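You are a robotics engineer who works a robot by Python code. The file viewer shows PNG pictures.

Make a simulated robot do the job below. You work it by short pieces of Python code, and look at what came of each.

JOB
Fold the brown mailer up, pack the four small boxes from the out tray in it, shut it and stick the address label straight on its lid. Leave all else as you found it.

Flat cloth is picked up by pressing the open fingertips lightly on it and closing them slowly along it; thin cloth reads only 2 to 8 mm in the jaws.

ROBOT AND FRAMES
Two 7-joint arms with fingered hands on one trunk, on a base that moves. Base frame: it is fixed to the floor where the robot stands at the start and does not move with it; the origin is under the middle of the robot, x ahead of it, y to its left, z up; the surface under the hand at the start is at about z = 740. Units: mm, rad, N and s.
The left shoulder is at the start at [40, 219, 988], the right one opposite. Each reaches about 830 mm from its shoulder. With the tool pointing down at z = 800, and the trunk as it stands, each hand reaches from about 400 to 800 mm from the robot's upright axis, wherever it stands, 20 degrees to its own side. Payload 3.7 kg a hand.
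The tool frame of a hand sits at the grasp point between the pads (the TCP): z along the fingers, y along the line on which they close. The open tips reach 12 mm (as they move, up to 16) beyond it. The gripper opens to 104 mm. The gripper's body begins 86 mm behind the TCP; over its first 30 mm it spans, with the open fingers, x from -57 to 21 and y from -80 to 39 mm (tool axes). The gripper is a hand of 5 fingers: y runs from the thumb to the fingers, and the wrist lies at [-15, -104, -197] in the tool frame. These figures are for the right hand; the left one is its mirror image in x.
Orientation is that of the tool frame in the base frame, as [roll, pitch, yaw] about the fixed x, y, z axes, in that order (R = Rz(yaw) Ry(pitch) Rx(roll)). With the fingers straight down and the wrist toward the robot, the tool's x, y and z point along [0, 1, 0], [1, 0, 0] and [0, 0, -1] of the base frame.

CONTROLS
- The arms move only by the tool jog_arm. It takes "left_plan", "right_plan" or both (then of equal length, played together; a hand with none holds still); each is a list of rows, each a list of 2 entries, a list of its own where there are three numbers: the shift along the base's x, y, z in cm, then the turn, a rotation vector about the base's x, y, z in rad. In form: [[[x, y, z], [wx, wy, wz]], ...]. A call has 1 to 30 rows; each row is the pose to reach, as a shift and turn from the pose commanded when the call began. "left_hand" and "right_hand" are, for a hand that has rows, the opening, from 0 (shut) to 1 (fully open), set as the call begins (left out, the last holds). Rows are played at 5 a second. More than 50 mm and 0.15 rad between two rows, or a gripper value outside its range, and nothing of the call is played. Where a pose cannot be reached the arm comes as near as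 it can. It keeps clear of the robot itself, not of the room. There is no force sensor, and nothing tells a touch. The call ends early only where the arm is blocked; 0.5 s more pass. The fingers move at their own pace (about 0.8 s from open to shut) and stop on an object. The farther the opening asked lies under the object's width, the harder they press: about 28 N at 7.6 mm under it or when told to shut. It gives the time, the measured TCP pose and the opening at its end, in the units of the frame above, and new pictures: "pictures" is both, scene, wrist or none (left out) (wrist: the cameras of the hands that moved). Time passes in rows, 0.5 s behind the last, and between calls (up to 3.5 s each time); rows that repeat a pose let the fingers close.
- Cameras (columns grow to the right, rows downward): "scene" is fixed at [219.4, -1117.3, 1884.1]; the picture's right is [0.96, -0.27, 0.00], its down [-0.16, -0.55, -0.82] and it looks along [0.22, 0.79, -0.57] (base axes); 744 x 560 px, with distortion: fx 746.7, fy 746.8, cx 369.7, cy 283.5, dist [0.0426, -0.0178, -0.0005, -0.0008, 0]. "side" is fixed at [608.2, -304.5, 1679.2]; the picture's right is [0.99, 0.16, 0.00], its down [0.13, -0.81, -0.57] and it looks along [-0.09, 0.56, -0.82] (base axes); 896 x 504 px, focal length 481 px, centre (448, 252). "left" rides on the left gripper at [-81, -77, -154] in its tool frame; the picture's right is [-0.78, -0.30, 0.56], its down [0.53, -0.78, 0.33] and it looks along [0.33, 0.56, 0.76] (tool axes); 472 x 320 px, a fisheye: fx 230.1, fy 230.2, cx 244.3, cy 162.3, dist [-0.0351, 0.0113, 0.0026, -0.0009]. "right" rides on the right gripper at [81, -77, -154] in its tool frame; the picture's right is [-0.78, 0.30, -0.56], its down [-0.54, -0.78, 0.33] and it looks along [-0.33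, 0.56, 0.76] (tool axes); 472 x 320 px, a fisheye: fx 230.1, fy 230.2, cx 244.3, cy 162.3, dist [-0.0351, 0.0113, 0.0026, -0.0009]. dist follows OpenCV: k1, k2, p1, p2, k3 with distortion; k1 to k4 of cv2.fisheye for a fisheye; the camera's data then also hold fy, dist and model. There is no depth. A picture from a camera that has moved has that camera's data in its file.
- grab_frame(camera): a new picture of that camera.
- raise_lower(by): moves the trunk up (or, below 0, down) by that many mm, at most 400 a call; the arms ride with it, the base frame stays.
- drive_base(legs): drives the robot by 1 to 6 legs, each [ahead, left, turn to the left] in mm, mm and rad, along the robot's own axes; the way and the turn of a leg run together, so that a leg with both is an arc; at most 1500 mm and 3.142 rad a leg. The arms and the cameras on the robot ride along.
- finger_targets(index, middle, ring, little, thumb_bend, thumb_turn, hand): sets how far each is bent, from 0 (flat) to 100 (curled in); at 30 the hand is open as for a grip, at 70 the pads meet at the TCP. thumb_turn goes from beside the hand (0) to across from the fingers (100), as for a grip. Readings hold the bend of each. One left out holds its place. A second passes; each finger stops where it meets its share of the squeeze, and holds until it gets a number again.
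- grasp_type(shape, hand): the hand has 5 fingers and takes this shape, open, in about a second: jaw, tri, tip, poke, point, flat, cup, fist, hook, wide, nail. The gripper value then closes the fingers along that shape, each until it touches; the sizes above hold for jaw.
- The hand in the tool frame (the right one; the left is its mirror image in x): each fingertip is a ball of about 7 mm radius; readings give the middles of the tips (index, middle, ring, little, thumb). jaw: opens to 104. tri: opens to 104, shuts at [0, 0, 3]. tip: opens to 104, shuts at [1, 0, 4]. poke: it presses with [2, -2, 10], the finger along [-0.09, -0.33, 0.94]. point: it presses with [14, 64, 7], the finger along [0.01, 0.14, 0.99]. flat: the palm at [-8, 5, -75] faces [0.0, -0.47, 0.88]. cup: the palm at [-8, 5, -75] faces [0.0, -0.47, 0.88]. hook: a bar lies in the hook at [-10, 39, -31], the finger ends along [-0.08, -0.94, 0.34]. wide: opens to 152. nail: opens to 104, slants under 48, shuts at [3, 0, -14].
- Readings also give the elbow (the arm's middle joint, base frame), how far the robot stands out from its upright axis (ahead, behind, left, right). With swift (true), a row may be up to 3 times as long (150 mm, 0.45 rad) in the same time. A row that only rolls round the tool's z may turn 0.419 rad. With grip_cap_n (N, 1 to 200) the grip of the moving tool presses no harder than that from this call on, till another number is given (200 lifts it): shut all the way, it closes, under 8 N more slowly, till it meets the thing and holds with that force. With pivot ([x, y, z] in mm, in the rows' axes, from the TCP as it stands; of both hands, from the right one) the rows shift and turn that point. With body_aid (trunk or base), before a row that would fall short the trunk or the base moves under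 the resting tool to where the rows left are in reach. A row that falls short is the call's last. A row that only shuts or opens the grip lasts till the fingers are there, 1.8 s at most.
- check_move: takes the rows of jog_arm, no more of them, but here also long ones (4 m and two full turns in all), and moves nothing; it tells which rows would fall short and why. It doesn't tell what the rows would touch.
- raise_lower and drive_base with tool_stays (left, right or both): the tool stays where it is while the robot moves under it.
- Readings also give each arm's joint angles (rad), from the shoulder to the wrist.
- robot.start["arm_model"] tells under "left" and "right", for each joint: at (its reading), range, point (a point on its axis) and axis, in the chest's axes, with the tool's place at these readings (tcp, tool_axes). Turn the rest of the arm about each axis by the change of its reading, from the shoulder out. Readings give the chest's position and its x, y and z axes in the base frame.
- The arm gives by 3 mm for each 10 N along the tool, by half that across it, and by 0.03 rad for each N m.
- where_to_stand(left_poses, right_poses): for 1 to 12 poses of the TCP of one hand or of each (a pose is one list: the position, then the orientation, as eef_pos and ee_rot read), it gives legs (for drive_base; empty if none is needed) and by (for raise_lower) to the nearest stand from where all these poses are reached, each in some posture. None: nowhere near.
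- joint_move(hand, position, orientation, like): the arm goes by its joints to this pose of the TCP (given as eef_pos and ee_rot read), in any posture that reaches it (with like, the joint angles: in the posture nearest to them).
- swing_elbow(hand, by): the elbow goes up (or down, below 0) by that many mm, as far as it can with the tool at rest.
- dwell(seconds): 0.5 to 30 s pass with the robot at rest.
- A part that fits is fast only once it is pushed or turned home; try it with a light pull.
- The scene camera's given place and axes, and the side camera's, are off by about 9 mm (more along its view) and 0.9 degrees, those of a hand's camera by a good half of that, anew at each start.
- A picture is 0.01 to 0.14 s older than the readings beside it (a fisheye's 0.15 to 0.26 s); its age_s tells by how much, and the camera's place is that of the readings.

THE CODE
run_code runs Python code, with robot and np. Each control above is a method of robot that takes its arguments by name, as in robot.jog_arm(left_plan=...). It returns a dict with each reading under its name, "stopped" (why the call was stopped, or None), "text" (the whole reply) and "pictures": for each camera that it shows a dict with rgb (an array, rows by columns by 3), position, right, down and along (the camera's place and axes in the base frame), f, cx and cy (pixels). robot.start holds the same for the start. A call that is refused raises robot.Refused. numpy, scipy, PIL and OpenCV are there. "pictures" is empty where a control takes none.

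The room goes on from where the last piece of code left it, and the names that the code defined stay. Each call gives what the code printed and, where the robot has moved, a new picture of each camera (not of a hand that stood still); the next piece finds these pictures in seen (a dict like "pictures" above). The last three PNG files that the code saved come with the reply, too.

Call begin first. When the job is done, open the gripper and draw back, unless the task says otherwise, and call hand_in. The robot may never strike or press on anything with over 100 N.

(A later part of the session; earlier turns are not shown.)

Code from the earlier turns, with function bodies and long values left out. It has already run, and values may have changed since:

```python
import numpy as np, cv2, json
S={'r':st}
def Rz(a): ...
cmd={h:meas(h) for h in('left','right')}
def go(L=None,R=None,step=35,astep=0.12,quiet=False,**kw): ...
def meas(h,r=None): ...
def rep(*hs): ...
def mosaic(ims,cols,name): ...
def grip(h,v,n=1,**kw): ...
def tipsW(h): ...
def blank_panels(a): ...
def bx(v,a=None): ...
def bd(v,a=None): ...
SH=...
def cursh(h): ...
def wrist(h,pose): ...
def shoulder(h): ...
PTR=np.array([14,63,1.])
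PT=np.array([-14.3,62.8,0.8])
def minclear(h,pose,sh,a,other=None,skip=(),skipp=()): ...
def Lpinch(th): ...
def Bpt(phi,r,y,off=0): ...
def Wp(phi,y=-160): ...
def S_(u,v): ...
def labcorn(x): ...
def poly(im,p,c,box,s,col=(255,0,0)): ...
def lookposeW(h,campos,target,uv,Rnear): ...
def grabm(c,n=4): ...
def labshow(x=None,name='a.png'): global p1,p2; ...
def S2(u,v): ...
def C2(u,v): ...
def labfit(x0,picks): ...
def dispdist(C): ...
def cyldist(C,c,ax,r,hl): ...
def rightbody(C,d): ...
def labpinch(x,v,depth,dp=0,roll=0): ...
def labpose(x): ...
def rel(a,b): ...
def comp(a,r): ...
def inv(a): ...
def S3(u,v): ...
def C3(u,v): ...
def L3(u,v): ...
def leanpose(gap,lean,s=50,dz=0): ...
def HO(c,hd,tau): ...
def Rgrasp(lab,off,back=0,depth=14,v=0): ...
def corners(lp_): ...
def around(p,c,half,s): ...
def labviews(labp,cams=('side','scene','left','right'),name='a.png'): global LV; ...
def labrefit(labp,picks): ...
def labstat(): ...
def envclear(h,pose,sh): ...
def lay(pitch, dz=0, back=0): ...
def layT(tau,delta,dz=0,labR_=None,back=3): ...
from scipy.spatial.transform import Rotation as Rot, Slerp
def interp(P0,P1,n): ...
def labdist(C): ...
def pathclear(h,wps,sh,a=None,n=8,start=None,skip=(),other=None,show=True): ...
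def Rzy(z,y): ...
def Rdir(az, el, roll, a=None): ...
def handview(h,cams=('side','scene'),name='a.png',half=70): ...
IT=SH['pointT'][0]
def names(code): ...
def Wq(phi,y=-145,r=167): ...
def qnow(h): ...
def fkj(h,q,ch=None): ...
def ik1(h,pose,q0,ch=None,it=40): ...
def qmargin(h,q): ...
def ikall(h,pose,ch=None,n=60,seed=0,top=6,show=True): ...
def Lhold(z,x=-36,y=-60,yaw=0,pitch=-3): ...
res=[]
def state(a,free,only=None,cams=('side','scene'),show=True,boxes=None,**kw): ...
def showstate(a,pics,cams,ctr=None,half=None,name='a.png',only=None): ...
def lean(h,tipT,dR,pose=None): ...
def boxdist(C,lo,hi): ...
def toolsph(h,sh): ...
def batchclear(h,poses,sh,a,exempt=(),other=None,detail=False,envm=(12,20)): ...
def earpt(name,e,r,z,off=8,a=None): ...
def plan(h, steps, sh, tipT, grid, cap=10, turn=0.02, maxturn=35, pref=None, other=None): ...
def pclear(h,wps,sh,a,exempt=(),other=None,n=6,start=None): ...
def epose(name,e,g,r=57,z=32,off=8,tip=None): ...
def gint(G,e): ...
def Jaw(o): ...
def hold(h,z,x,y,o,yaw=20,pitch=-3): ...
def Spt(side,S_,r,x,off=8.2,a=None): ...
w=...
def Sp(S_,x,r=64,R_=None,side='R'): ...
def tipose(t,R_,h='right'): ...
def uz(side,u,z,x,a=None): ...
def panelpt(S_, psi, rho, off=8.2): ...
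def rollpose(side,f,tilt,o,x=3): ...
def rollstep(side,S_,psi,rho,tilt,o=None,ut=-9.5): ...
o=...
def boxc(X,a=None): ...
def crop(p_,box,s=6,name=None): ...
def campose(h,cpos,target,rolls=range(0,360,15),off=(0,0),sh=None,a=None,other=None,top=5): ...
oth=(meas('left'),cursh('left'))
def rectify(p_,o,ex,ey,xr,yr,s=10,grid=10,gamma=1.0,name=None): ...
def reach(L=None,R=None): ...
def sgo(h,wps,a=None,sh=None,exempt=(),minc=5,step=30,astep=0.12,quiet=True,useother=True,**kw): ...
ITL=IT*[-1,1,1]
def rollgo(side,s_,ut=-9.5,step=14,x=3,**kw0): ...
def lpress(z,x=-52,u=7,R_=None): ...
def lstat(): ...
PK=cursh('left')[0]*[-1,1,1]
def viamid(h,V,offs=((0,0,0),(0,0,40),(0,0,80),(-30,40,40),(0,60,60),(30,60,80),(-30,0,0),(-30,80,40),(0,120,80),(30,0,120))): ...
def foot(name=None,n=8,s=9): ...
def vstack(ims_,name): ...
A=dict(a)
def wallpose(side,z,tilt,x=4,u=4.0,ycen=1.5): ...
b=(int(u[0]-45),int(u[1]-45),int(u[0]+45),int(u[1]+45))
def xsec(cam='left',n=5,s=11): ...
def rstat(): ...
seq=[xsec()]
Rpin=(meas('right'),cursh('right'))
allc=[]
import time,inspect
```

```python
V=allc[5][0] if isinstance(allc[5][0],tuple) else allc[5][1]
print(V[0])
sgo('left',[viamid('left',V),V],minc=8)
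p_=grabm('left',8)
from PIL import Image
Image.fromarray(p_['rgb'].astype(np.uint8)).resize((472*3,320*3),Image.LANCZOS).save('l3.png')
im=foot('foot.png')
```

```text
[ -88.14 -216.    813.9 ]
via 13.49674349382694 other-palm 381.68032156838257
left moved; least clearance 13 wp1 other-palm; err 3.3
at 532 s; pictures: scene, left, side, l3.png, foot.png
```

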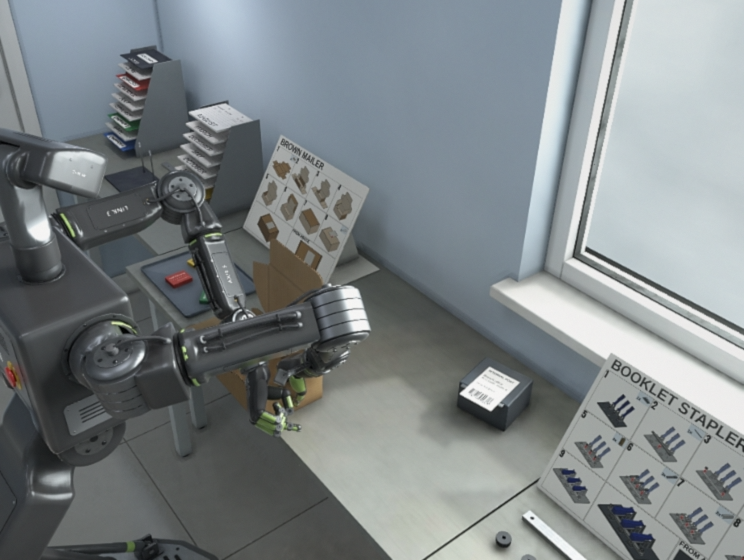

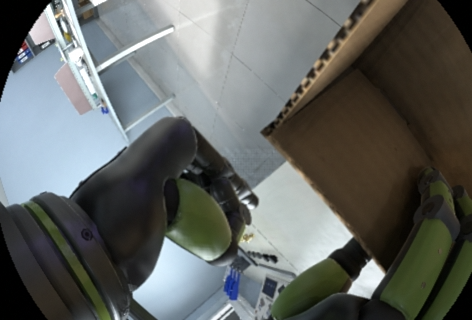

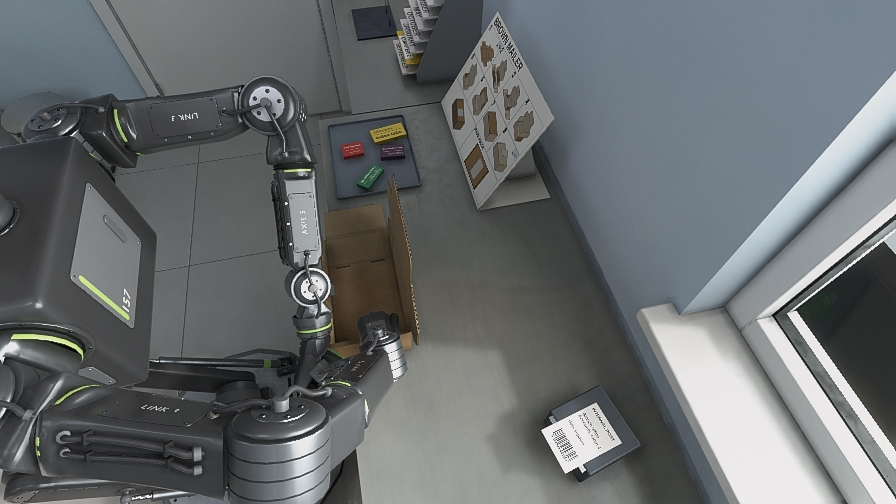

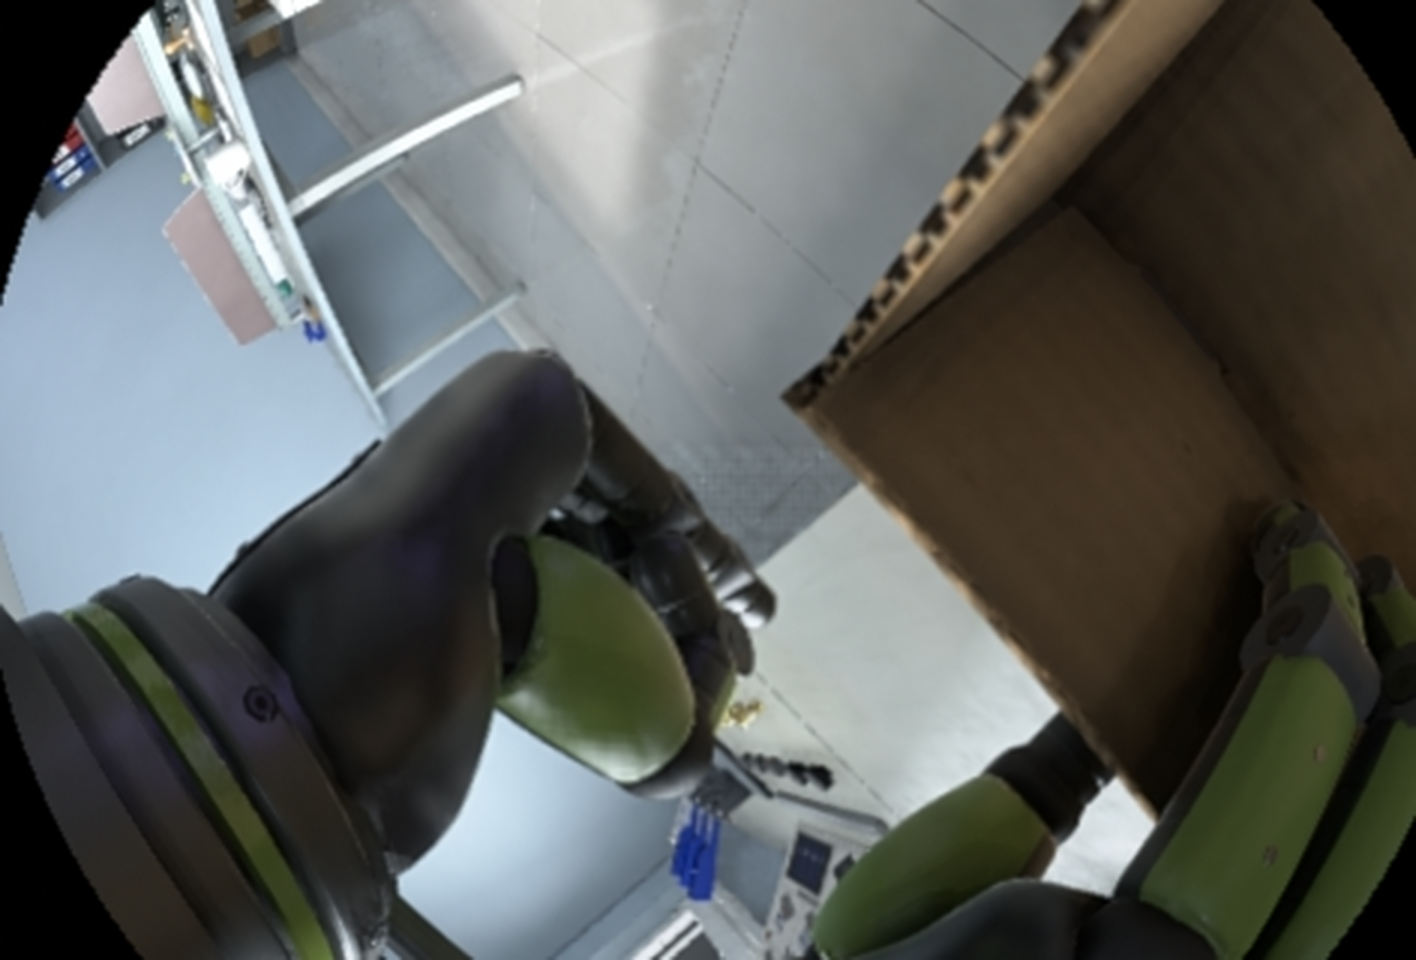

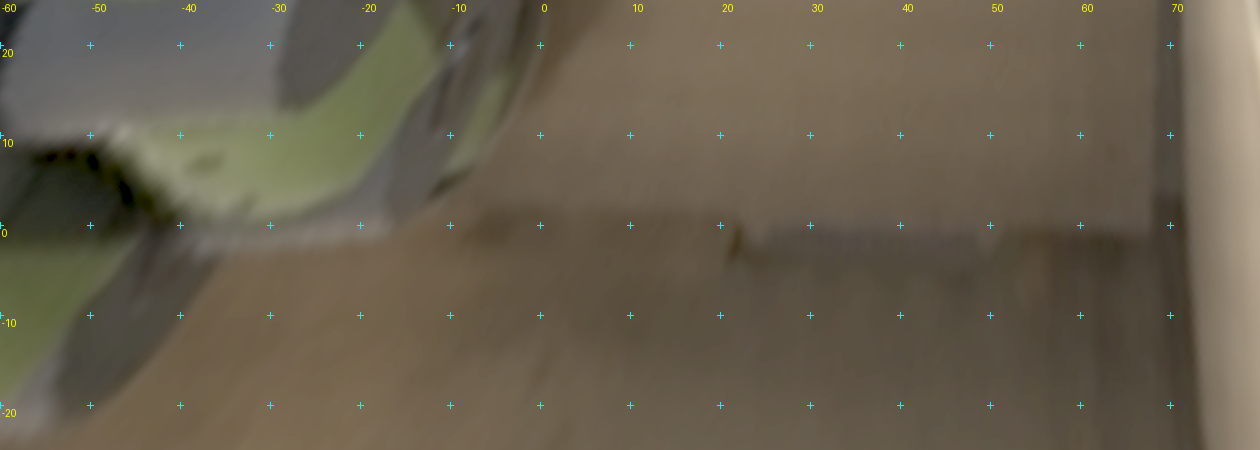

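```python
p_=grabm('left',20)
rgb=p_['rgb'].astype(float)
sub=rgb[50:190,330:460]
lo,hi=np.percentile(sub,1),np.percentile(sub,90)
sub=np.clip((sub-10)/(80-10),0,1)**0.8*255
Image.fromarray(sub.astype(np.uint8)).resize((130*8,140*8),Image.BICUBIC).save('z.png')
```

```text
at 532 s; pictures: z.png
```

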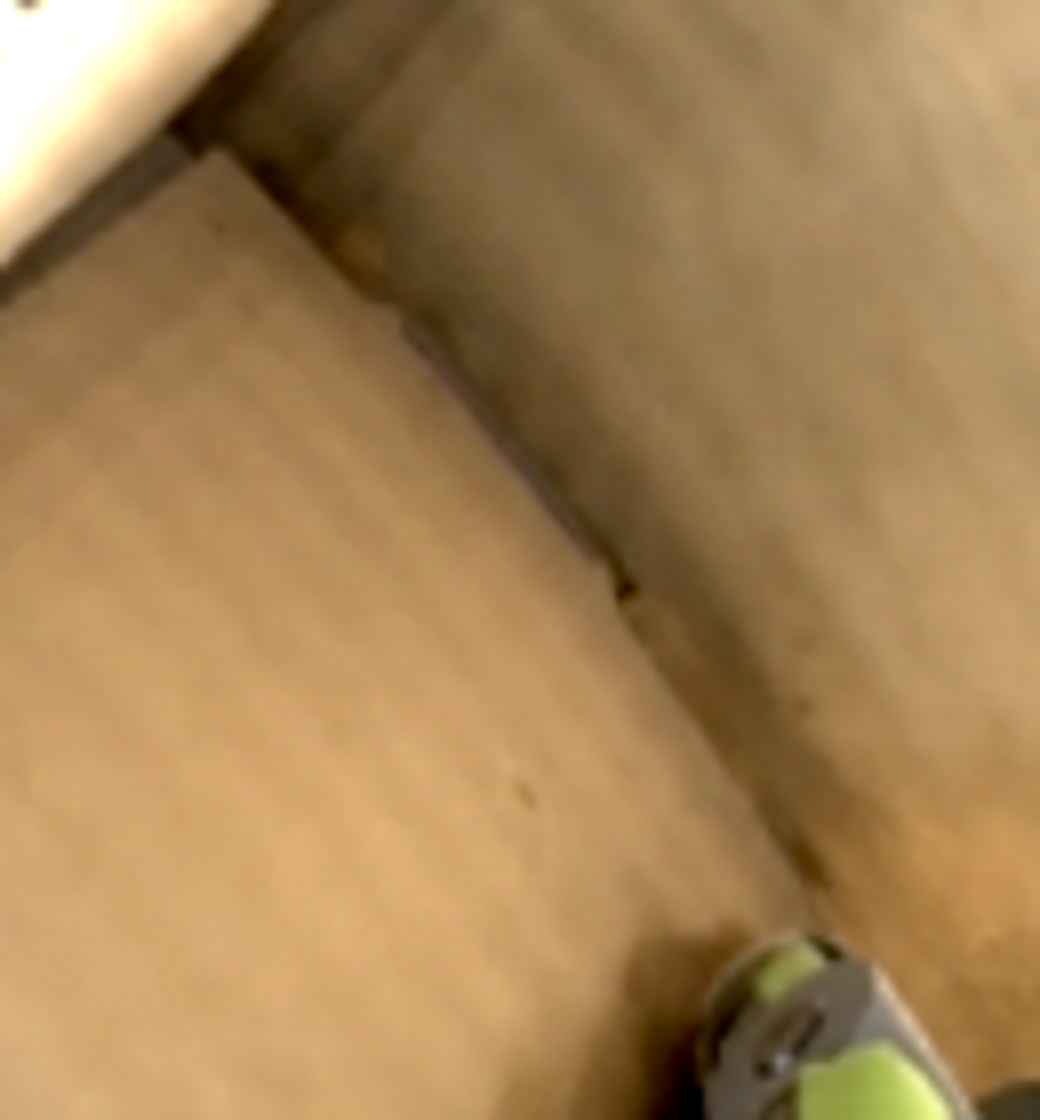

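```python
print(PT,PTR,IT,ITL, list(SH.keys()))
rstat()
print(boxc(tipsW('right')).round(1))
```

```text
[-14.3  62.8   0.8] [14. 63.  1.] [14.4 62.6 -0.4] [-14.4  62.6  -0.4] ['point', 'flat', 'jaw1', 'jaw0', 'poke', 'nail', 'tip1', 'tip0', 'wide', 'tri0', 'pointT', 'pointS', 'pointL']
mid [13.7 27.7] idx [13.6 27.7] thumb [-5.1 30. ] err [0.3 1.8 7.7] w 11.2
[[   0.1 -104.7   27.7]
 [  14.3 -104.6   27.7]
 [  31.  -104.9   31.7]
 [  47.2 -102.4   43. ]
 [   3.7 -123.4   30. ]]
at 532 s; pictures: none, as the robot has not moved
```

```python
im1=rectify(p_,bx([0,-118.3,81]),bd([-1,0,0]),bd([0,-1,0]),(0,90),(-25,15),s=12,gamma=0.6,grid=5)
im2=rectify(p_,bx([0,-118.3,1.25]),bd([-1,0,0]),bd([0,-1,0]),(0,90),(-25,15),s=12,gamma=0.45,grid=5)
vstack([im1,im2]).save('t.png') if True else None
print(boxc(np.array(p_['position']) if 'W' not in p_ else p_['W']) if False else p_.keys())
print(SH['poke'], cursh('left'))
PK=cursh('left')[0]*[-1,1,1]; print(PK)
oth=(meas('right'),cursh('right'))
res=[]
for x in (-40,-46,-52,-58,-64):
  for az in range(-60,41,10):
    for el in (62,66,70,74,78):
      for roll in (-20,-10,0,10,20):
        R_=Rdir(az,el,roll); f=R_@np.array([0.09,-0.33,0.94])
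        if -f[2]<np.cos(np.radians(9)): continue
        res.append((x,az,el,roll,(bx([x,-118.3+8,86])-R_@PK,R_)))
b,w=batchclear('left',[r[4] for r in res],cursh('left'),A,[(k,'index') for k in('SR','PR','IR','FER')],oth,True)
o=np.argsort(-b)[:25]
for i in o: print(res[i][:4],round(b[i],1),w[i],round(np.linalg.norm(wrist('left',res[i][4])-shoulder('left'))))
print(toolsph('left',cursh('left'))[2]); print(list(blank_panels(A).keys()))
```

```text
Traceback (most recent call last):
  File "code158", line 4, in <module>
    vstack([im1,im2]).save('t.png') if True else None
    ~~~~~~^^^^^^^^^^^
TypeError: vstack() missing 1 required positional argument: 'name'
at 532 s; pictures: none, as the robot has not moved
```

```python
vstack([im1,im2],'t.png')
print(SH['poke'], cursh('left'))
PK=cursh('left')[0]*[-1,1,1]; print(PK)
oth=(meas('right'),cursh('right'))
res=[]
for x in (-40,-46,-52,-58,-64):
  for az in range(-60,41,10):
    for el in (62,66,70,74,78):
      for roll in (-20,-10,0,10,20):
        R_=Rdir(az,el,roll); f=R_@np.array([0.09,-0.33,0.94])
        if -f[2]<np.cos(np.radians(9)): continue
        res.append((x,az,el,roll,(bx([x,-118.3+8,86])-R_@PK,R_)))
print(toolsph('left',cursh('left'))[2]); print(list(blank_panels(A).keys()))
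ks=list(blank_panels(A).keys())
b,w=batchclear('left',[r[4] for r in res],cursh('left'),A,[(k,'index') for k in ks],oth,True)
o=np.argsort(-b)[:25]
for i in o: print(res[i][:4],round(b[i],1),w[i],round(np.linalg.norm(wrist('left',res[i][4])-shoulder('left'))))
```

```text
[[2, 5, 3], [-8.5, -5, -45], [-24.5, -7, -52], [-39, -9, -57], [10, -1, -39]] [[  2.2  -0.4   3.3]
 [ -9.2  -4.1 -48. ]
 [-25.2  -7.3 -54.7]
 [-36.7  -9.6 -61.8]
 [  5.8  -3.3 -41.1]]
[-2.2 -0.4  3.3]
['idx1' 'idx1' 'idx1' 'idx1' 'idx1' 'idx1' 'idx1' 'idx1' 'idx1' 'idx1' 'idx2' 'idx2' 'idx2' 'idx2' 'idx2' 'idx2' 'idx3' 'idx3' 'idx3' 'idx3' 'mid1' 'mid1' 'mid1' 'mid1' 'mid1' 'mid1' 'mid1' 'mid1'
 'mid1' 'mid1' 'mid1' 'mid2' 'mid2' 'mid2' 'mid2' 'mid2' 'mid2' 'mid3' 'mid3' 'mid3' 'mid3' 'ring1' 'ring1' 'ring1' 'ring1' 'ring1' 'ring1' 'ring1' 'ring1' 'ring1' 'ring1' 'ring2' 'ring2' 'ring2'
 'ring2' 'ring2' 'ring2' 'ring3' 'ring3' 'ring3' 'ring3' 'lit1' 'lit1' 'lit1' 'lit1' 'lit1' 'lit1' 'lit1' 'lit1' 'lit2' 'lit2' 'lit2' 'lit2' 'lit2' 'lit3' 'lit3' 'lit3' 'lit3' 'th1' 'th1' 'th1' 'th1'
 'th1' 'th1' 'th1' 'th1' 'th1' 'th1' 'th1' 'th2' 'th2' 'th2' 'th2' 'th2' 'th2' 'th2' 'th3' 'th3' 'th3' 'th3' 'th3' 'palm' 'palm' 'palm' 'palm' 'palm' 'palm' 'palm' 'palm' 'palm' 'palm' 'palm' 'palm'
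 'palm' 'palm' 'palm' 'palm' 'palm' 'palm' 'palm' 'palm' 'palm' 'palm' 'palm' 'palm' 'palm' 'palm' 'palm' 'palm' 'palm' 'palm' 'palm' 'palm' 'palm' 'palm' 'palm' 'palm' 'palm' 'palm' 'palm' 'palm'
 'palm' 'palm' 'palm' 'palm' 'flange' 'flange' 'flange' 'flange' 'flange' 'flange' 'flange' 'flange' 'flange' 'flange' 'flange' 'flange' 'flange' 'flange' 'flange' 'flange' 'flange' 'flange' 'flange'
 'flange' 'flange' 'flange' 'flange' 'flange' 'flange' 'flange' 'flange' 'flange' 'flange' 'flange' 'flange' 'flange' 'flange' 'flange' 'flange' 'flange' 'flange' 'flange' 'flange' 'flange' 'flange'
 'flange' 'flange' 'flange' 'flange' 'flange' 'flange' 'flange' 'flange' 'flange' 'flange' 'flange' 'flange' 'flange' 'flange' 'flange' 'wrist' 'wrist' 'cam' 'cam' 'cam' 'stalk' 'stalk' 'stalk'
 'stalk' 'stalk' 'stalk' 'stalk' 'stalk' 'stalk' 'stalk' 'stalk' 'stalk' 'stalk' 'stalk']
['base', 'F', 'B', 'lid', 'T', 'FEL', 'BEL', 'WL', 'SL', 'PL', 'IL', 'FER', 'BER', 'WR', 'SR', 'PR', 'IR', 'slot0', 'slot1', 'slot2', 'slot3']
(-64, 40, 78, 0) -3.8 IR-idx3 442
(-64, 40, 78, -20) -3.8 IR-idx3 476
(-64, 40, 74, 10) -3.8 IR-idx3 430
(-64, 40, 74, 0) -3.8 IR-idx3 447
(-64, 40, 74, -10) -3.8 IR-idx3 465
(-64, 40, 70, 10) -3.8 IR-idx3 436
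(-64, 40, 70, 0) -3.8 IR-idx3 454
(-64, 0, 70, 0) -3.8 IR-idx3 353
(-64, 0, 70, 10) -3.8 IR-idx3 341
(-64, 0, 74, -20) -3.8 IR-idx3 382
(-64, 0, 74, -10) -3.8 IR-idx3 366
(-64, 0, 74, 0) -3.8 IR-idx3 353
(-64, 0, 74, 10) -3.8 IR-idx3 341
(-64, 0, 78, -20) -3.8 IR-idx3 383
(-64, 0, 78, -10) -3.8 IR-idx3 368
(-64, 0, 78, 0) -3.8 IR-idx3 354
(-64, 10, 66, -20) -3.8 IR-idx3 409
(-64, 10, 70, -20) -3.8 IR-idx3 407
(-64, 10, 70, -10) -3.8 IR-idx3 391
(-64, 10, 70, 0) -3.8 IR-idx3 375
(-64, 10, 70, 10) -3.8 IR-idx3 361
(-64, 10, 74, -20) -3.8 IR-idx3 406
(-64, 10, 74, -10) -3.8 IR-idx3 389
(-64, 10, 74, 0) -3.8 IR-idx3 374
(-64, 10, 74, 10) -3.8 IR-idx3 359
at 532 s; pictures: t.png
```

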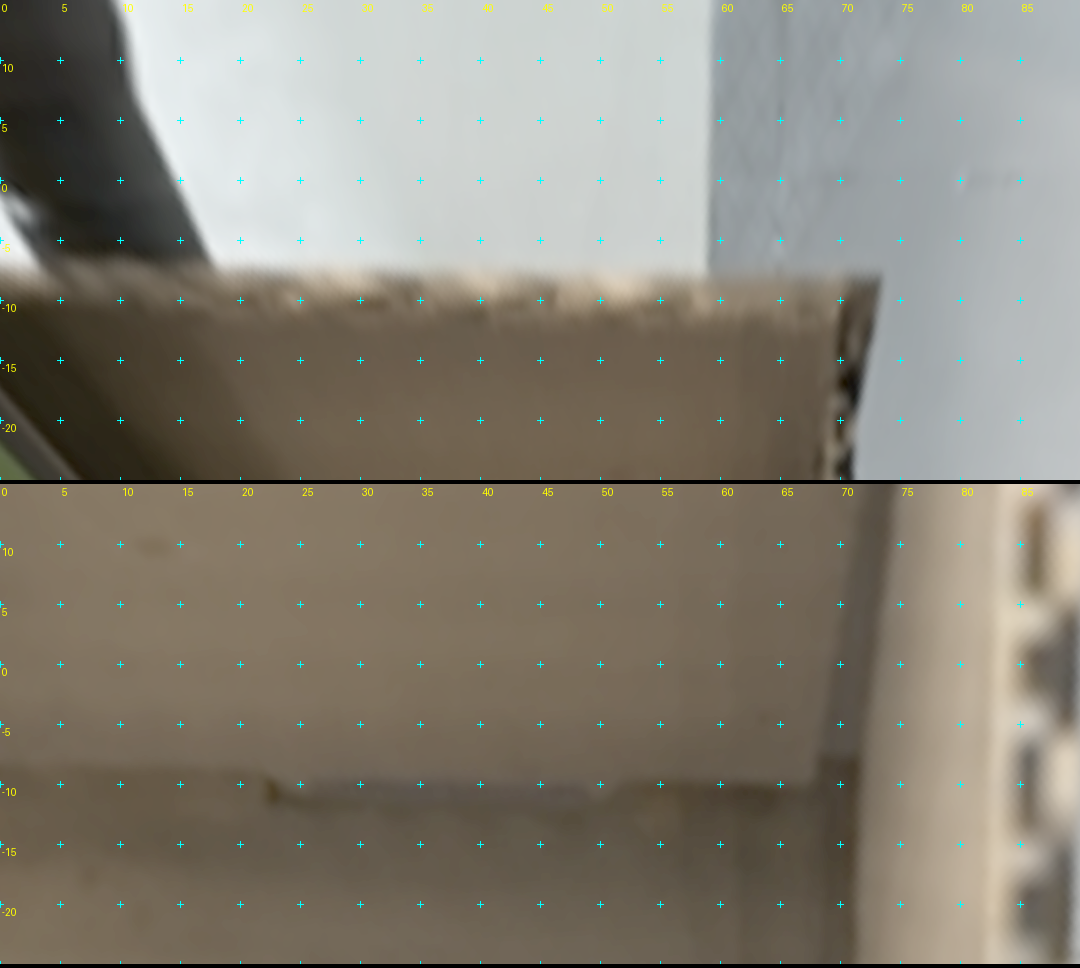

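```python
A['x']+=3; A['y']+=2.2
res=[]
for x in (-40,-46,-52,-58,-64):
  for az in range(-60,41,10):
    for el in (62,66,70,74,78):
      for roll in (-20,-10,0,10,20):
        R_=Rdir(az,el,roll); f=R_@np.array([0.09,-0.33,0.94])
        if -f[2]<np.cos(np.radians(9)): continue
        res.append((x,az,el,roll,(bx([x,-118.3+7,86])-R_@PK,R_)))
EXI=[(k,'idx') for k in ks]
b,w=batchclear('left',[r[4] for r in res],cursh('left'),A,EXI,oth,True)
for x in (-40,-46,-52,-58,-64):
  o=[i for i in np.argsort(-b) if res[i][0]==x][:6]
  for i in o: print(res[i][:4],round(b[i],1),w[i],round(np.linalg.norm(wrist('left',res[i][4])-shoulder('left'))))
```

```text
(-40, 30, 62, -20) 5.4 other-flange 481
(-40, 20, 62, -20) 4.9 other-mid1 451
(-40, 30, 62, -10) 4.4 other-mid1 465
(-40, 20, 66, -20) 2.3 other-mid1 447
(-40, 30, 66, -10) 1.9 other-mid1 459
(-40, 20, 62, -10) 1.5 other-mid1 435
(-46, 20, 62, -20) 10.1 other-mid1 449
(-46, 30, 62, -10) 9.5 other-mid1 462
(-46, 30, 62, -20) 7.6 other-cam 479
(-46, 30, 66, -10) 6.9 other-mid1 457
(-46, 20, 62, -10) 6.5 other-mid1 433
(-46, 10, 62, -20) 6.4 other-mid1 420
(-52, 30, 62, -10) 14.8 other-mid1 460
(-52, 20, 62, -20) 13.1 torso-wrist 447
(-52, 40, 66, 0) 11.1 other-mid1 466
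(-52, 30, 66, -10) 11.0 other-cam 454
(-52, 20, 66, -20) 10.1 other-cam 442
(-52, 30, 62, -20) 9.8 other-cam 476
(-58, 40, 66, 0) 15.3 other-palm 463
(-58, 30, 62, -10) 14.8 torso-wrist 458
(-58, 30, 66, -10) 14.7 other-cam 452
(-58, 20, 66, -20) 14.4 other-cam 440
(-58, 30, 66, 0) 13.5 other-mid1 435
(-58, 30, 62, -20) 12.5 other-cam 474
(-64, 40, 66, 0) 18.9 other-palm 461
(-64, 40, 62, -10) 16.1 other-palm 485
(-64, 30, 66, -10) 16.1 torso-wrist 450
(-64, 30, 70, 0) 16.0 other-mid1 427
(-64, 30, 62, -20) 15.7 other-cam 472
(-64, 40, 70, 10) 14.9 other-mid1 436
at 532 s; pictures: none, as the robot has not moved
```

```python
RPK=Rdir(30,66,-10)
def lpoke(z,x=-52,u=7,R_=None):
    R_=RPK if R_ is None else R_
    return (bx([x,-118.3+u,z])-R_@PK,R_)
V=lpoke(112,x=-58)
up=(cmd['left'][0]+np.array([-20,10,50]),cmd['left'][1])
for wps in ([viamid('left',V),V],[up,V]):
    P0=cmd['left']
    for w_ in wps:
        ps=interp(P0,w_,15); b,w=batchclear('left',ps,cursh('left'),A,(),oth,True); print(b.min().round(1),w[b.argmin()],b.argmin()); P0=w_
    print(reach(L=wps))
```

```text
via 11.6998182936995 other-th1 404.0741089359081
11.5 other-th1 2
20.9 other-idx3 14
left hand would fall short: row 2 (row 2: joint 2, 6 at its end (1 is at the shoulder); short by 6.0 mm and 0.157 rad; the last pose is in reach with the trunk moved by -300.0 mm; with body_aid the robot looks for a place from which the rows are in reach)
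False
0.6 other-lit3 11
-11.8 other-th1 9
left hand would fall short: row 2 (row 2: joint 2, 6 at its end (1 is at the shoulder); short by 7.0 mm and 0.262 rad; the last pose is in reach with the trunk moved by -300.0 mm; with body_aid the robot looks for a place from which the rows are in reach)
False
at 532 s; pictures: scene, side
```

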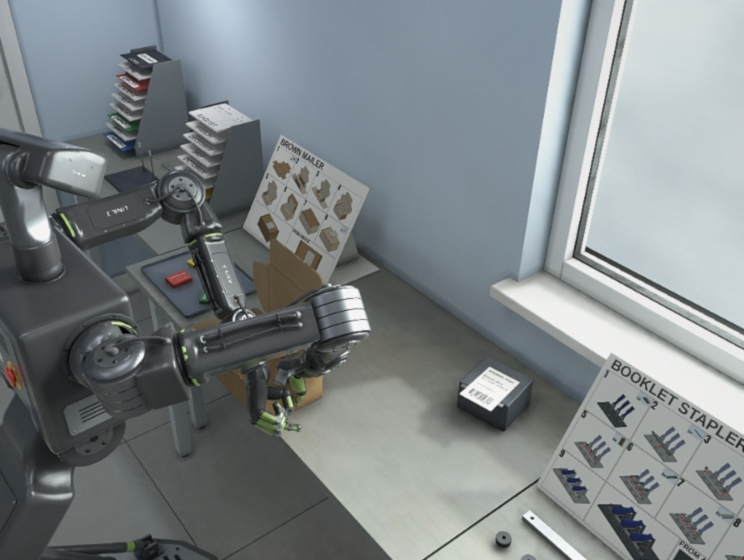

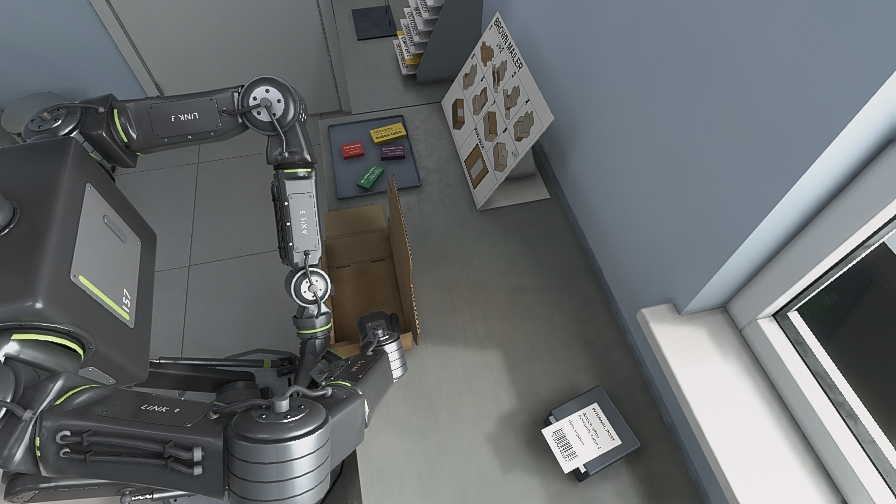

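```python
b,w=batchclear('left',[r[4] for r in res],cursh('left'),A,EXI,oth,True)
out=[]
for i in np.argsort(-b):
    if b[i]<1: break
    x,az,el,roll,P=res[i]
    if az>20: continue
    sol=ikall('left',P,n=6,show=False)
    if sol: out.append((x,az,el,roll,round(b[i],1),w[i],round(sol[0][0],2),np.round(sol[0][1],2)))
for o in out[:40]: print(o)
```

```text
(-58, 20, 66, -20, np.float64(14.4), 'other-cam', np.float64(0.05), array([ 0.19, -0.32, -1.17,  1.67,  2.05,  1.96, -1.73]))
(-64, 10, 74, -20, np.float64(13.9), 'other-mid1', np.float64(0.08), array([ 1.51, -0.29, -2.05,  1.82, -2.23,  1.93, -0.43]))
(-64, 20, 74, -10, np.float64(13.6), 'other-mid1', np.float64(0.08), array([ 1.53, -0.32, -2.06,  1.79, -2.17,  1.92, -0.45]))
(-64, 20, 70, -20, np.float64(13.2), 'other-cam', np.float64(0.04), array([ 0.17, -0.34, -1.13,  1.7 ,  2.07,  1.97, -1.78]))
(-52, 20, 62, -20, np.float64(13.1), 'torso-wrist', np.float64(0.06), array([ 0.21, -0.3 , -1.2 ,  1.63,  2.02,  1.95, -1.68]))
(-64, 20, 70, -10, np.float64(12.4), 'torso-wrist', np.float64(0.07), array([ 0.22, -0.26, -1.18,  1.77,  2.17,  1.94, -1.89]))
(-58, 10, 70, -20, np.float64(11.3), 'other-mid1', np.float64(0.09), array([ 0.23, -0.23, -1.18,  1.81,  2.22,  1.92, -1.84]))
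(-58, 20, 70, -10, np.float64(11.1), 'other-mid1', np.float64(0.07), array([ 0.23, -0.26, -1.17,  1.76,  2.18,  1.94, -1.89]))
(-64, 10, 78, -20, np.float64(11.0), 'other-mid1', np.float64(0.09), array([ 1.48, -0.24, -1.99,  1.82, -2.23,  1.91, -0.5 ]))
(-64, 20, 78, -10, np.float64(10.7), 'other-mid1', np.float64(0.1), array([ 1.5 , -0.27, -2.01,  1.8 , -2.19,  1.91, -0.52]))
(-46, 20, 62, -20, np.float64(10.1), 'other-mid1', np.float64(0.07), array([ 0.23, -0.3 , -1.19,  1.62,  2.04,  1.94, -1.68]))
(-52, 20, 66, -20, np.float64(10.1), 'other-cam', np.float64(0.06), array([ 0.21, -0.32, -1.16,  1.66,  2.06,  1.95, -1.73]))
(-64, 20, 66, -20, np.float64(9.9), 'torso-wrist', np.float64(0.05), array([ 0.18, -0.32, -1.18,  1.68,  2.03,  1.96, -1.74]))
(-64, 10, 74, -10, np.float64(9.9), 'other-mid1', np.float64(0.11), array([ 0.26, -0.18, -1.18,  1.89,  2.35,  1.9 , -1.99]))
(-64, 10, 70, -20, np.float64(9.9), 'torso-wrist', np.float64(0.08), array([ 0.22, -0.23, -1.19,  1.82,  2.2 ,  1.92, -1.84]))
(-64, 20, 74, 0, np.float64(9.7), 'other-mid1', np.float64(0.1), array([ 1.51, -0.27, -2.06,  1.86, -2.3 ,  1.91, -0.61]))
(-64, 0, 74, -20, np.float64(9.7), 'other-mid1', np.float64(0.12), array([ 0.26, -0.15, -1.18,  1.93,  2.38,  1.88, -1.95]))
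(-58, 20, 70, -20, np.float64(9.1), 'other-cam', np.float64(0.05), array([ 0.19, -0.34, -1.12,  1.68,  2.08,  1.96, -1.78]))
(-52, 10, 66, -20, np.float64(8.8), 'other-mid1', np.float64(0.11), array([ 0.24, -0.21, -1.21,  1.78,  2.18,  1.9 , -1.79]))
(-58, 20, 66, -10, np.float64(8.7), 'torso-wrist', np.float64(0.08), array([ 0.23, -0.24, -1.22,  1.74,  2.13,  1.92, -1.85]))
(-52, 20, 66, -10, np.float64(8.7), 'other-mid1', np.float64(0.09), array([ 0.24, -0.25, -1.21,  1.73,  2.14,  1.92, -1.85]))
(-64, -30, 62, -10, np.float64(8.7), 'other-mid1', np.float64(0.6), array([ 0.65,  0.34, -1.53,  2.19, -0.38, -1.41,  1.32]))
(-64, 20, 74, -20, np.float64(8.6), 'other-cam', np.float64(0.04), array([ 1.54, -0.36, -2.06,  1.71, -2.06,  1.93, -0.32]))
(-58, 10, 74, -20, np.float64(8.4), 'other-mid1', np.float64(0.09), array([ 1.51, -0.28, -2.05,  1.81, -2.24,  1.92, -0.45]))
(-58, 20, 74, -10, np.float64(8.1), 'other-mid1', np.float64(0.09), array([ 1.53, -0.32, -2.06,  1.77, -2.18,  1.91, -0.47]))
(-64, 20, 70, 0, np.float64(8.0), 'torso-wrist', np.float64(0.11), array([ 0.25, -0.19, -1.22,  1.85,  2.26,  1.9 , -2.  ]))
(-58, 10, 70, -10, np.float64(7.6), 'other-mid1', np.float64(0.14), array([ 0.26, -0.16, -1.21,  1.88,  2.3 ,  1.87, -1.95]))
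(-58, 20, 70, 0, np.float64(7.6), 'other-mid1', np.float64(0.11), array([ 0.27, -0.19, -1.21,  1.83,  2.27,  1.89, -2.  ]))
(-58, 0, 70, -20, np.float64(7.3), 'other-mid1', np.float64(0.17), array([ 0.26, -0.13, -1.21,  1.92,  2.33,  1.84, -1.91]))
(-64, -10, 70, -10, np.float64(7.3), 'torso-wrist', np.float64(0.33), array([ 0.3 ,  0.03, -1.23,  2.07,  2.54,  1.68, -2.09]))
(-64, 10, 74, 0, np.float64(7.2), 'other-mid1', np.float64(0.16), array([ 0.29, -0.11, -1.2 ,  1.96,  2.44,  1.85, -2.09]))
(-58, 20, 62, -20, np.float64(7.1), 'torso-wrist', np.float64(0.05), array([ 0.2 , -0.3 , -1.21,  1.65,  2.01,  1.95, -1.69]))
(-64, -40, 62, -10, np.float64(7.0), 'other-mid1', np.float64(0.75), array([ 0.96,  0.43, -1.78,  2.21, -0.26, -1.26,  1.52]))
(-64, -20, 66, 0, np.float64(7.0), 'other-mid1', np.float64(0.39), array([ 1.06,  0.24, -1.86,  2.17, -0.13, -1.62,  1.63]))
(-64, 0, 74, -10, np.float64(6.9), 'other-mid1', np.float64(0.19), array([ 0.29, -0.09, -1.19,  1.99,  2.47,  1.82, -2.06]))
(-64, -30, 66, -20, np.float64(6.8), 'other-mid1', np.float64(0.41), array([ 0.68,  0.26, -1.53,  2.17, -0.31, -1.6 ,  1.43]))
(-64, 10, 78, -10, np.float64(6.7), 'other-mid1', np.float64(0.11), array([ 1.46, -0.19, -1.99,  1.89, -2.36,  1.9 , -0.67]))
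(-64, 20, 74, 10, np.float64(6.7), 'other-mid1', np.float64(0.13), array([ 0.29, -0.14, -1.2 ,  1.93,  2.42,  1.87, -2.13]))
(-64, -40, 62, -20, np.float64(6.7), 'other-mid1', np.float64(0.67), array([ 0.66,  0.39, -1.52,  2.2 , -0.33, -1.34,  1.38]))
(-64, 0, 78, -20, np.float64(6.6), 'other-mid1', np.float64(0.13), array([ 1.67, -0.28, -2.12,  1.92, -2.19,  1.69, -0.47]))
at 532 s; pictures: none, as the robot has not moved
```

```python
RPK=Rdir(-30,63,-10)
V=lpoke(112,x=-64)
sgo('left',[viamid('left',V),V],minc=5)
sgo('left',[lpoke(95,x=-62)],minc=3,exempt=EXI)
lstat(); rep(); rstat()
p_=grabm('left',4); crop(p_,(130,60,400,290),s=4,name='z.png')
```

```text
via 5.371291636548477 other-lit1 285.3963451115163
Traceback (most recent call last):
  File "code163", line 4, in <module>
    sgo('left',[viamid('left',V),V],minc=5)
    ~~~^^^^^^^^^^^^^^^^^^^^^^^^^^^^^^^^^^^^
  File "code136", line 19, in sgo
    if worst[0]<minc: raise RuntimeError('clearance %.0f %s'%worst)
                      ^^^^^^^^^^^^^^^^^^^^^^^^^^^^^^^^^^^^^^^^^^^^^
RuntimeError: clearance 4 wp0 other-lit1
at 532 s; pictures: none, as the robot has not moved
```

```python
def route(h,V,n=150,seed=0,want=22,exempt=(),sh=None,P0=None,spread=(70,90,70),a=None):
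    rg=np.random.default_rng(seed); o_='left' if h=='right' else 'right'; oth_=(meas(o_),cursh(o_)); P0=cmd[h] if P0 is None else P0
    sh=cursh(h) if sh is None else sh; a=A if a is None else a
    base_=interp(P0,V,20); sho=shoulder(h)
    def seg(p,q):
        m=max(4,int(np.linalg.norm(q[0]-p[0])/14),int(Rot.from_matrix(q[1]@p[1].T).magnitude()/0.09)); ps=interp(p,q,m)
        b,w=batchclear(h,ps,sh,a,exempt,oth_,True); dw=np.array([np.linalg.norm(wrist(h,x)-sho) for x in ps])
        return min(b.min(),want)-max(0,290-dw.min())-max(0,dw.max()-585),w[b.argmin()]
    cands=[]
    for k in range(n):
        f=np.sort(rg.integers(0,19,2)); ws=[(base_[j][0]+rg.normal(0,1,3)*np.array(spread)*0.6+np.array([-10,0,35]),base_[j][1]) for j in f]
        if k==0: ws=[base_[6],base_[13]]
        pts=[P0]+ws+[V]; sc=1e9; who=''
        for p,q in zip(pts[:-1],pts[1:]):
            s_,w_=seg(p,q)
            if s_<sc: sc,who=s_,w_
            if cands and sc<max(c[0] for c in cands)-6: break
        L_=sum(np.linalg.norm(q[0]-p[0]) for p,q in zip(pts[:-1],pts[1:]))
        cands.append((sc-L_*0.005,sc,who,ws))
        if k==0 and sc>=want: break
    cands.sort(key=lambda c:-c[0])
    for c in cands[:6]:
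        if reach(**{'L' if h=='left' else 'R':c[3]+[V]}):
            print('route clear %.0f %s'%(c[1],c[2])); return c[3]+[V]
    raise RuntimeError('no route')
t0=time.time(); wps=route('left',V,n=120); print(time.time()-t0,[w_[0].round() for w_ in wps])
```

```text
route clear 9 other-mid1
2.814523458480835 [array([-110.,  -65.,  871.]), array([ -71., -144.,  905.]), array([ -98., -105.,  856.])]
at 532 s; pictures: scene, side
```

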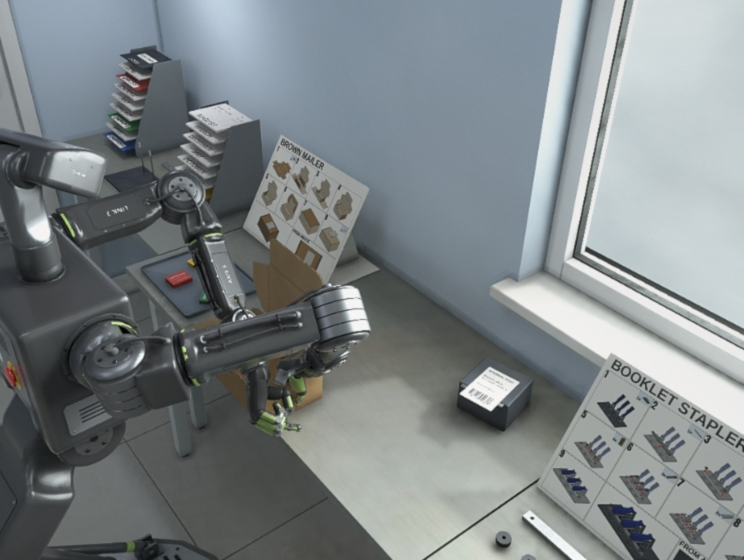

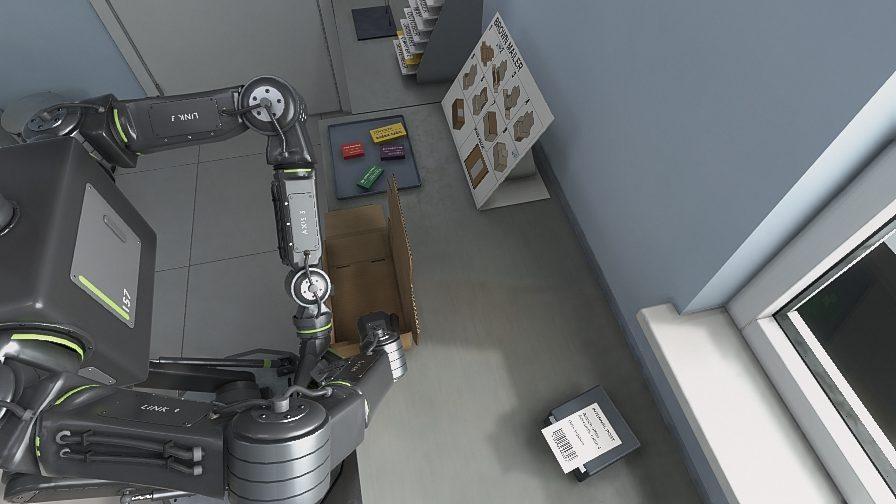

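```python
sgo('left',wps,minc=5)
sgo('left',[lpoke(95,x=-62)],minc=3,exempt=EXI)
lstat(); rep(); rstat()
p_=grabm('left',4); crop(p_,(130,60,400,290),s=4,name='z.png')
```

```text
left moved; least clearance 9 wp1 other-mid1; err 1.2
left moved; least clearance 10 wp0 other-mid1; err 1.0
left tip [ -62.  -111.5   94.1] u 6.8 err [ 0.  -0.2 -0.9] tipT [ 2.2 -0.4  3.3]
left pos [ -95.48 -105.25  838.  ] err [ 0.03 -0.22 -0.95] rerr [-0.07 -0.01  0.17] w 0.0 q [0.1, 0.16, -1.02, 2.21, -0.46, -1.2, 0.7] elb [-388.  206.  828.]
right pos [ -30.47 -112.87  770.7 ] err [1.08 2.33 6.64] rerr [ 0.35 -0.44  0.24] w 11.0 q [1.78, 0.47, -2.52, 1.7, -0.25, 0.32, 1.56] elb [-112. -384. 1188.]
mid [12.1 26.6] idx [12.  26.6] thumb [-6.7 28.8] err [1.1 2.3 6.6] w 11.0
at 538 s; pictures: scene, left, side, z.png
```

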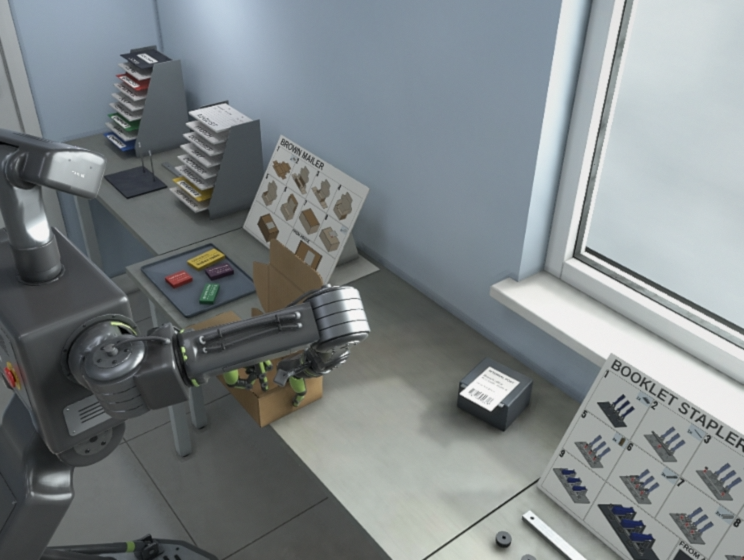

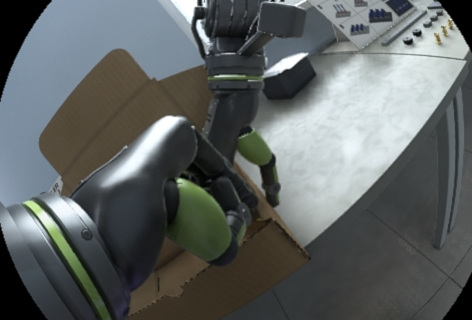

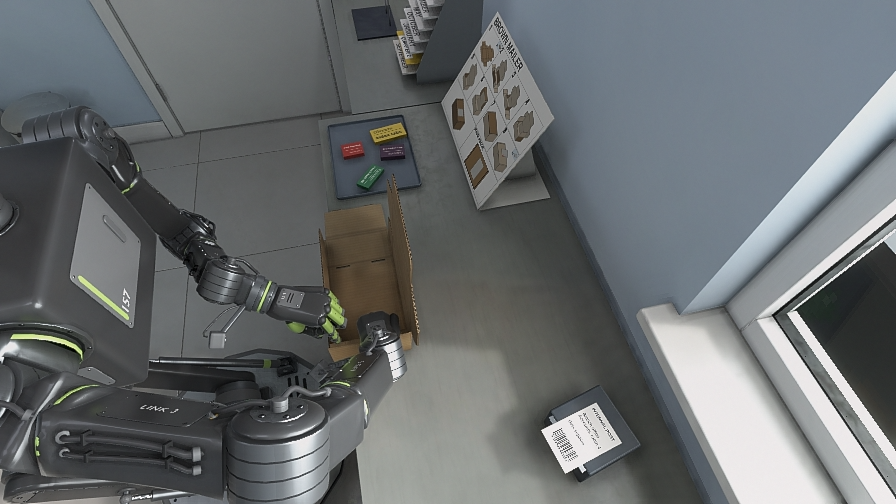

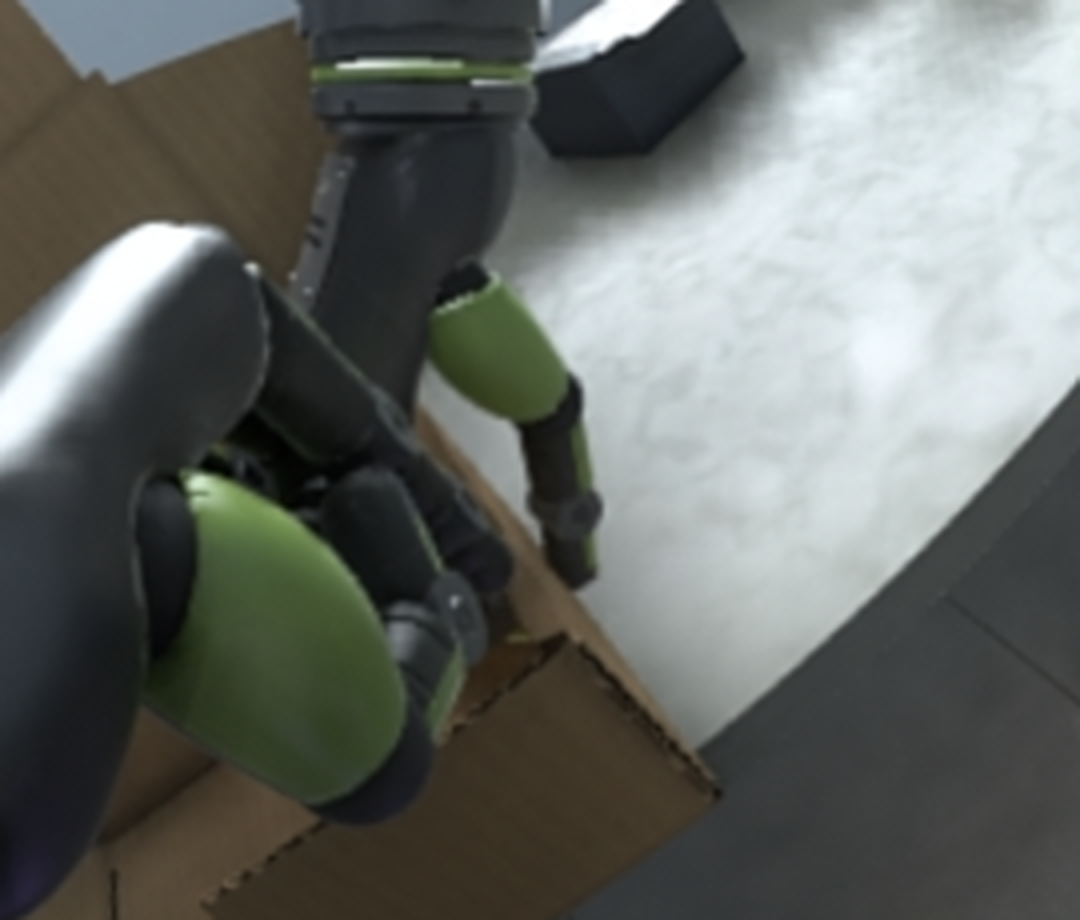

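```python
def lstep(z,x=-62,u=7):
    go(L=[lpoke(z,x,u)],quiet=True); lstat()
ims=[]
for z in (90,87,84,81):
    lstep(z)
    p_=grabm('left',3); ims.append(crop(p_,(225,170,305,250),s=6))
W_=Image.new('RGB',(960,960))
for i,im in enumerate(ims): W_.paste(im.point(lambda v:int(255*(v/255)**0.6)),((i%2)*480,(i//2)*480))
W_.save('z.png'); rstat()
```

```text
left tip [ -62.8 -112.2   89.4] u 6.1 err [-0.8 -0.8 -0.6] tipT [ 2.2 -0.4  3.3]
left tip [ -62.6 -111.2   90. ] u 7.1 err [-1.4  0.1  1.9] tipT [2.  0.7 2.6]
left tip [ -62.3 -111.2   88.2] u 7.1 err [-1.   0.1  3.1] tipT [2.  0.7 2.6]
left tip [ -62.4 -111.3   87.9] u 7.0 err [-1.1 -0.1  5.8] tipT [2.  0.7 2.6]
mid [12.  26.5] idx [12.  26.5] thumb [-6.7 28.8] err [1.  2.3 6.5] w 10.9
at 540 s; pictures: scene, left, side, z.png
```

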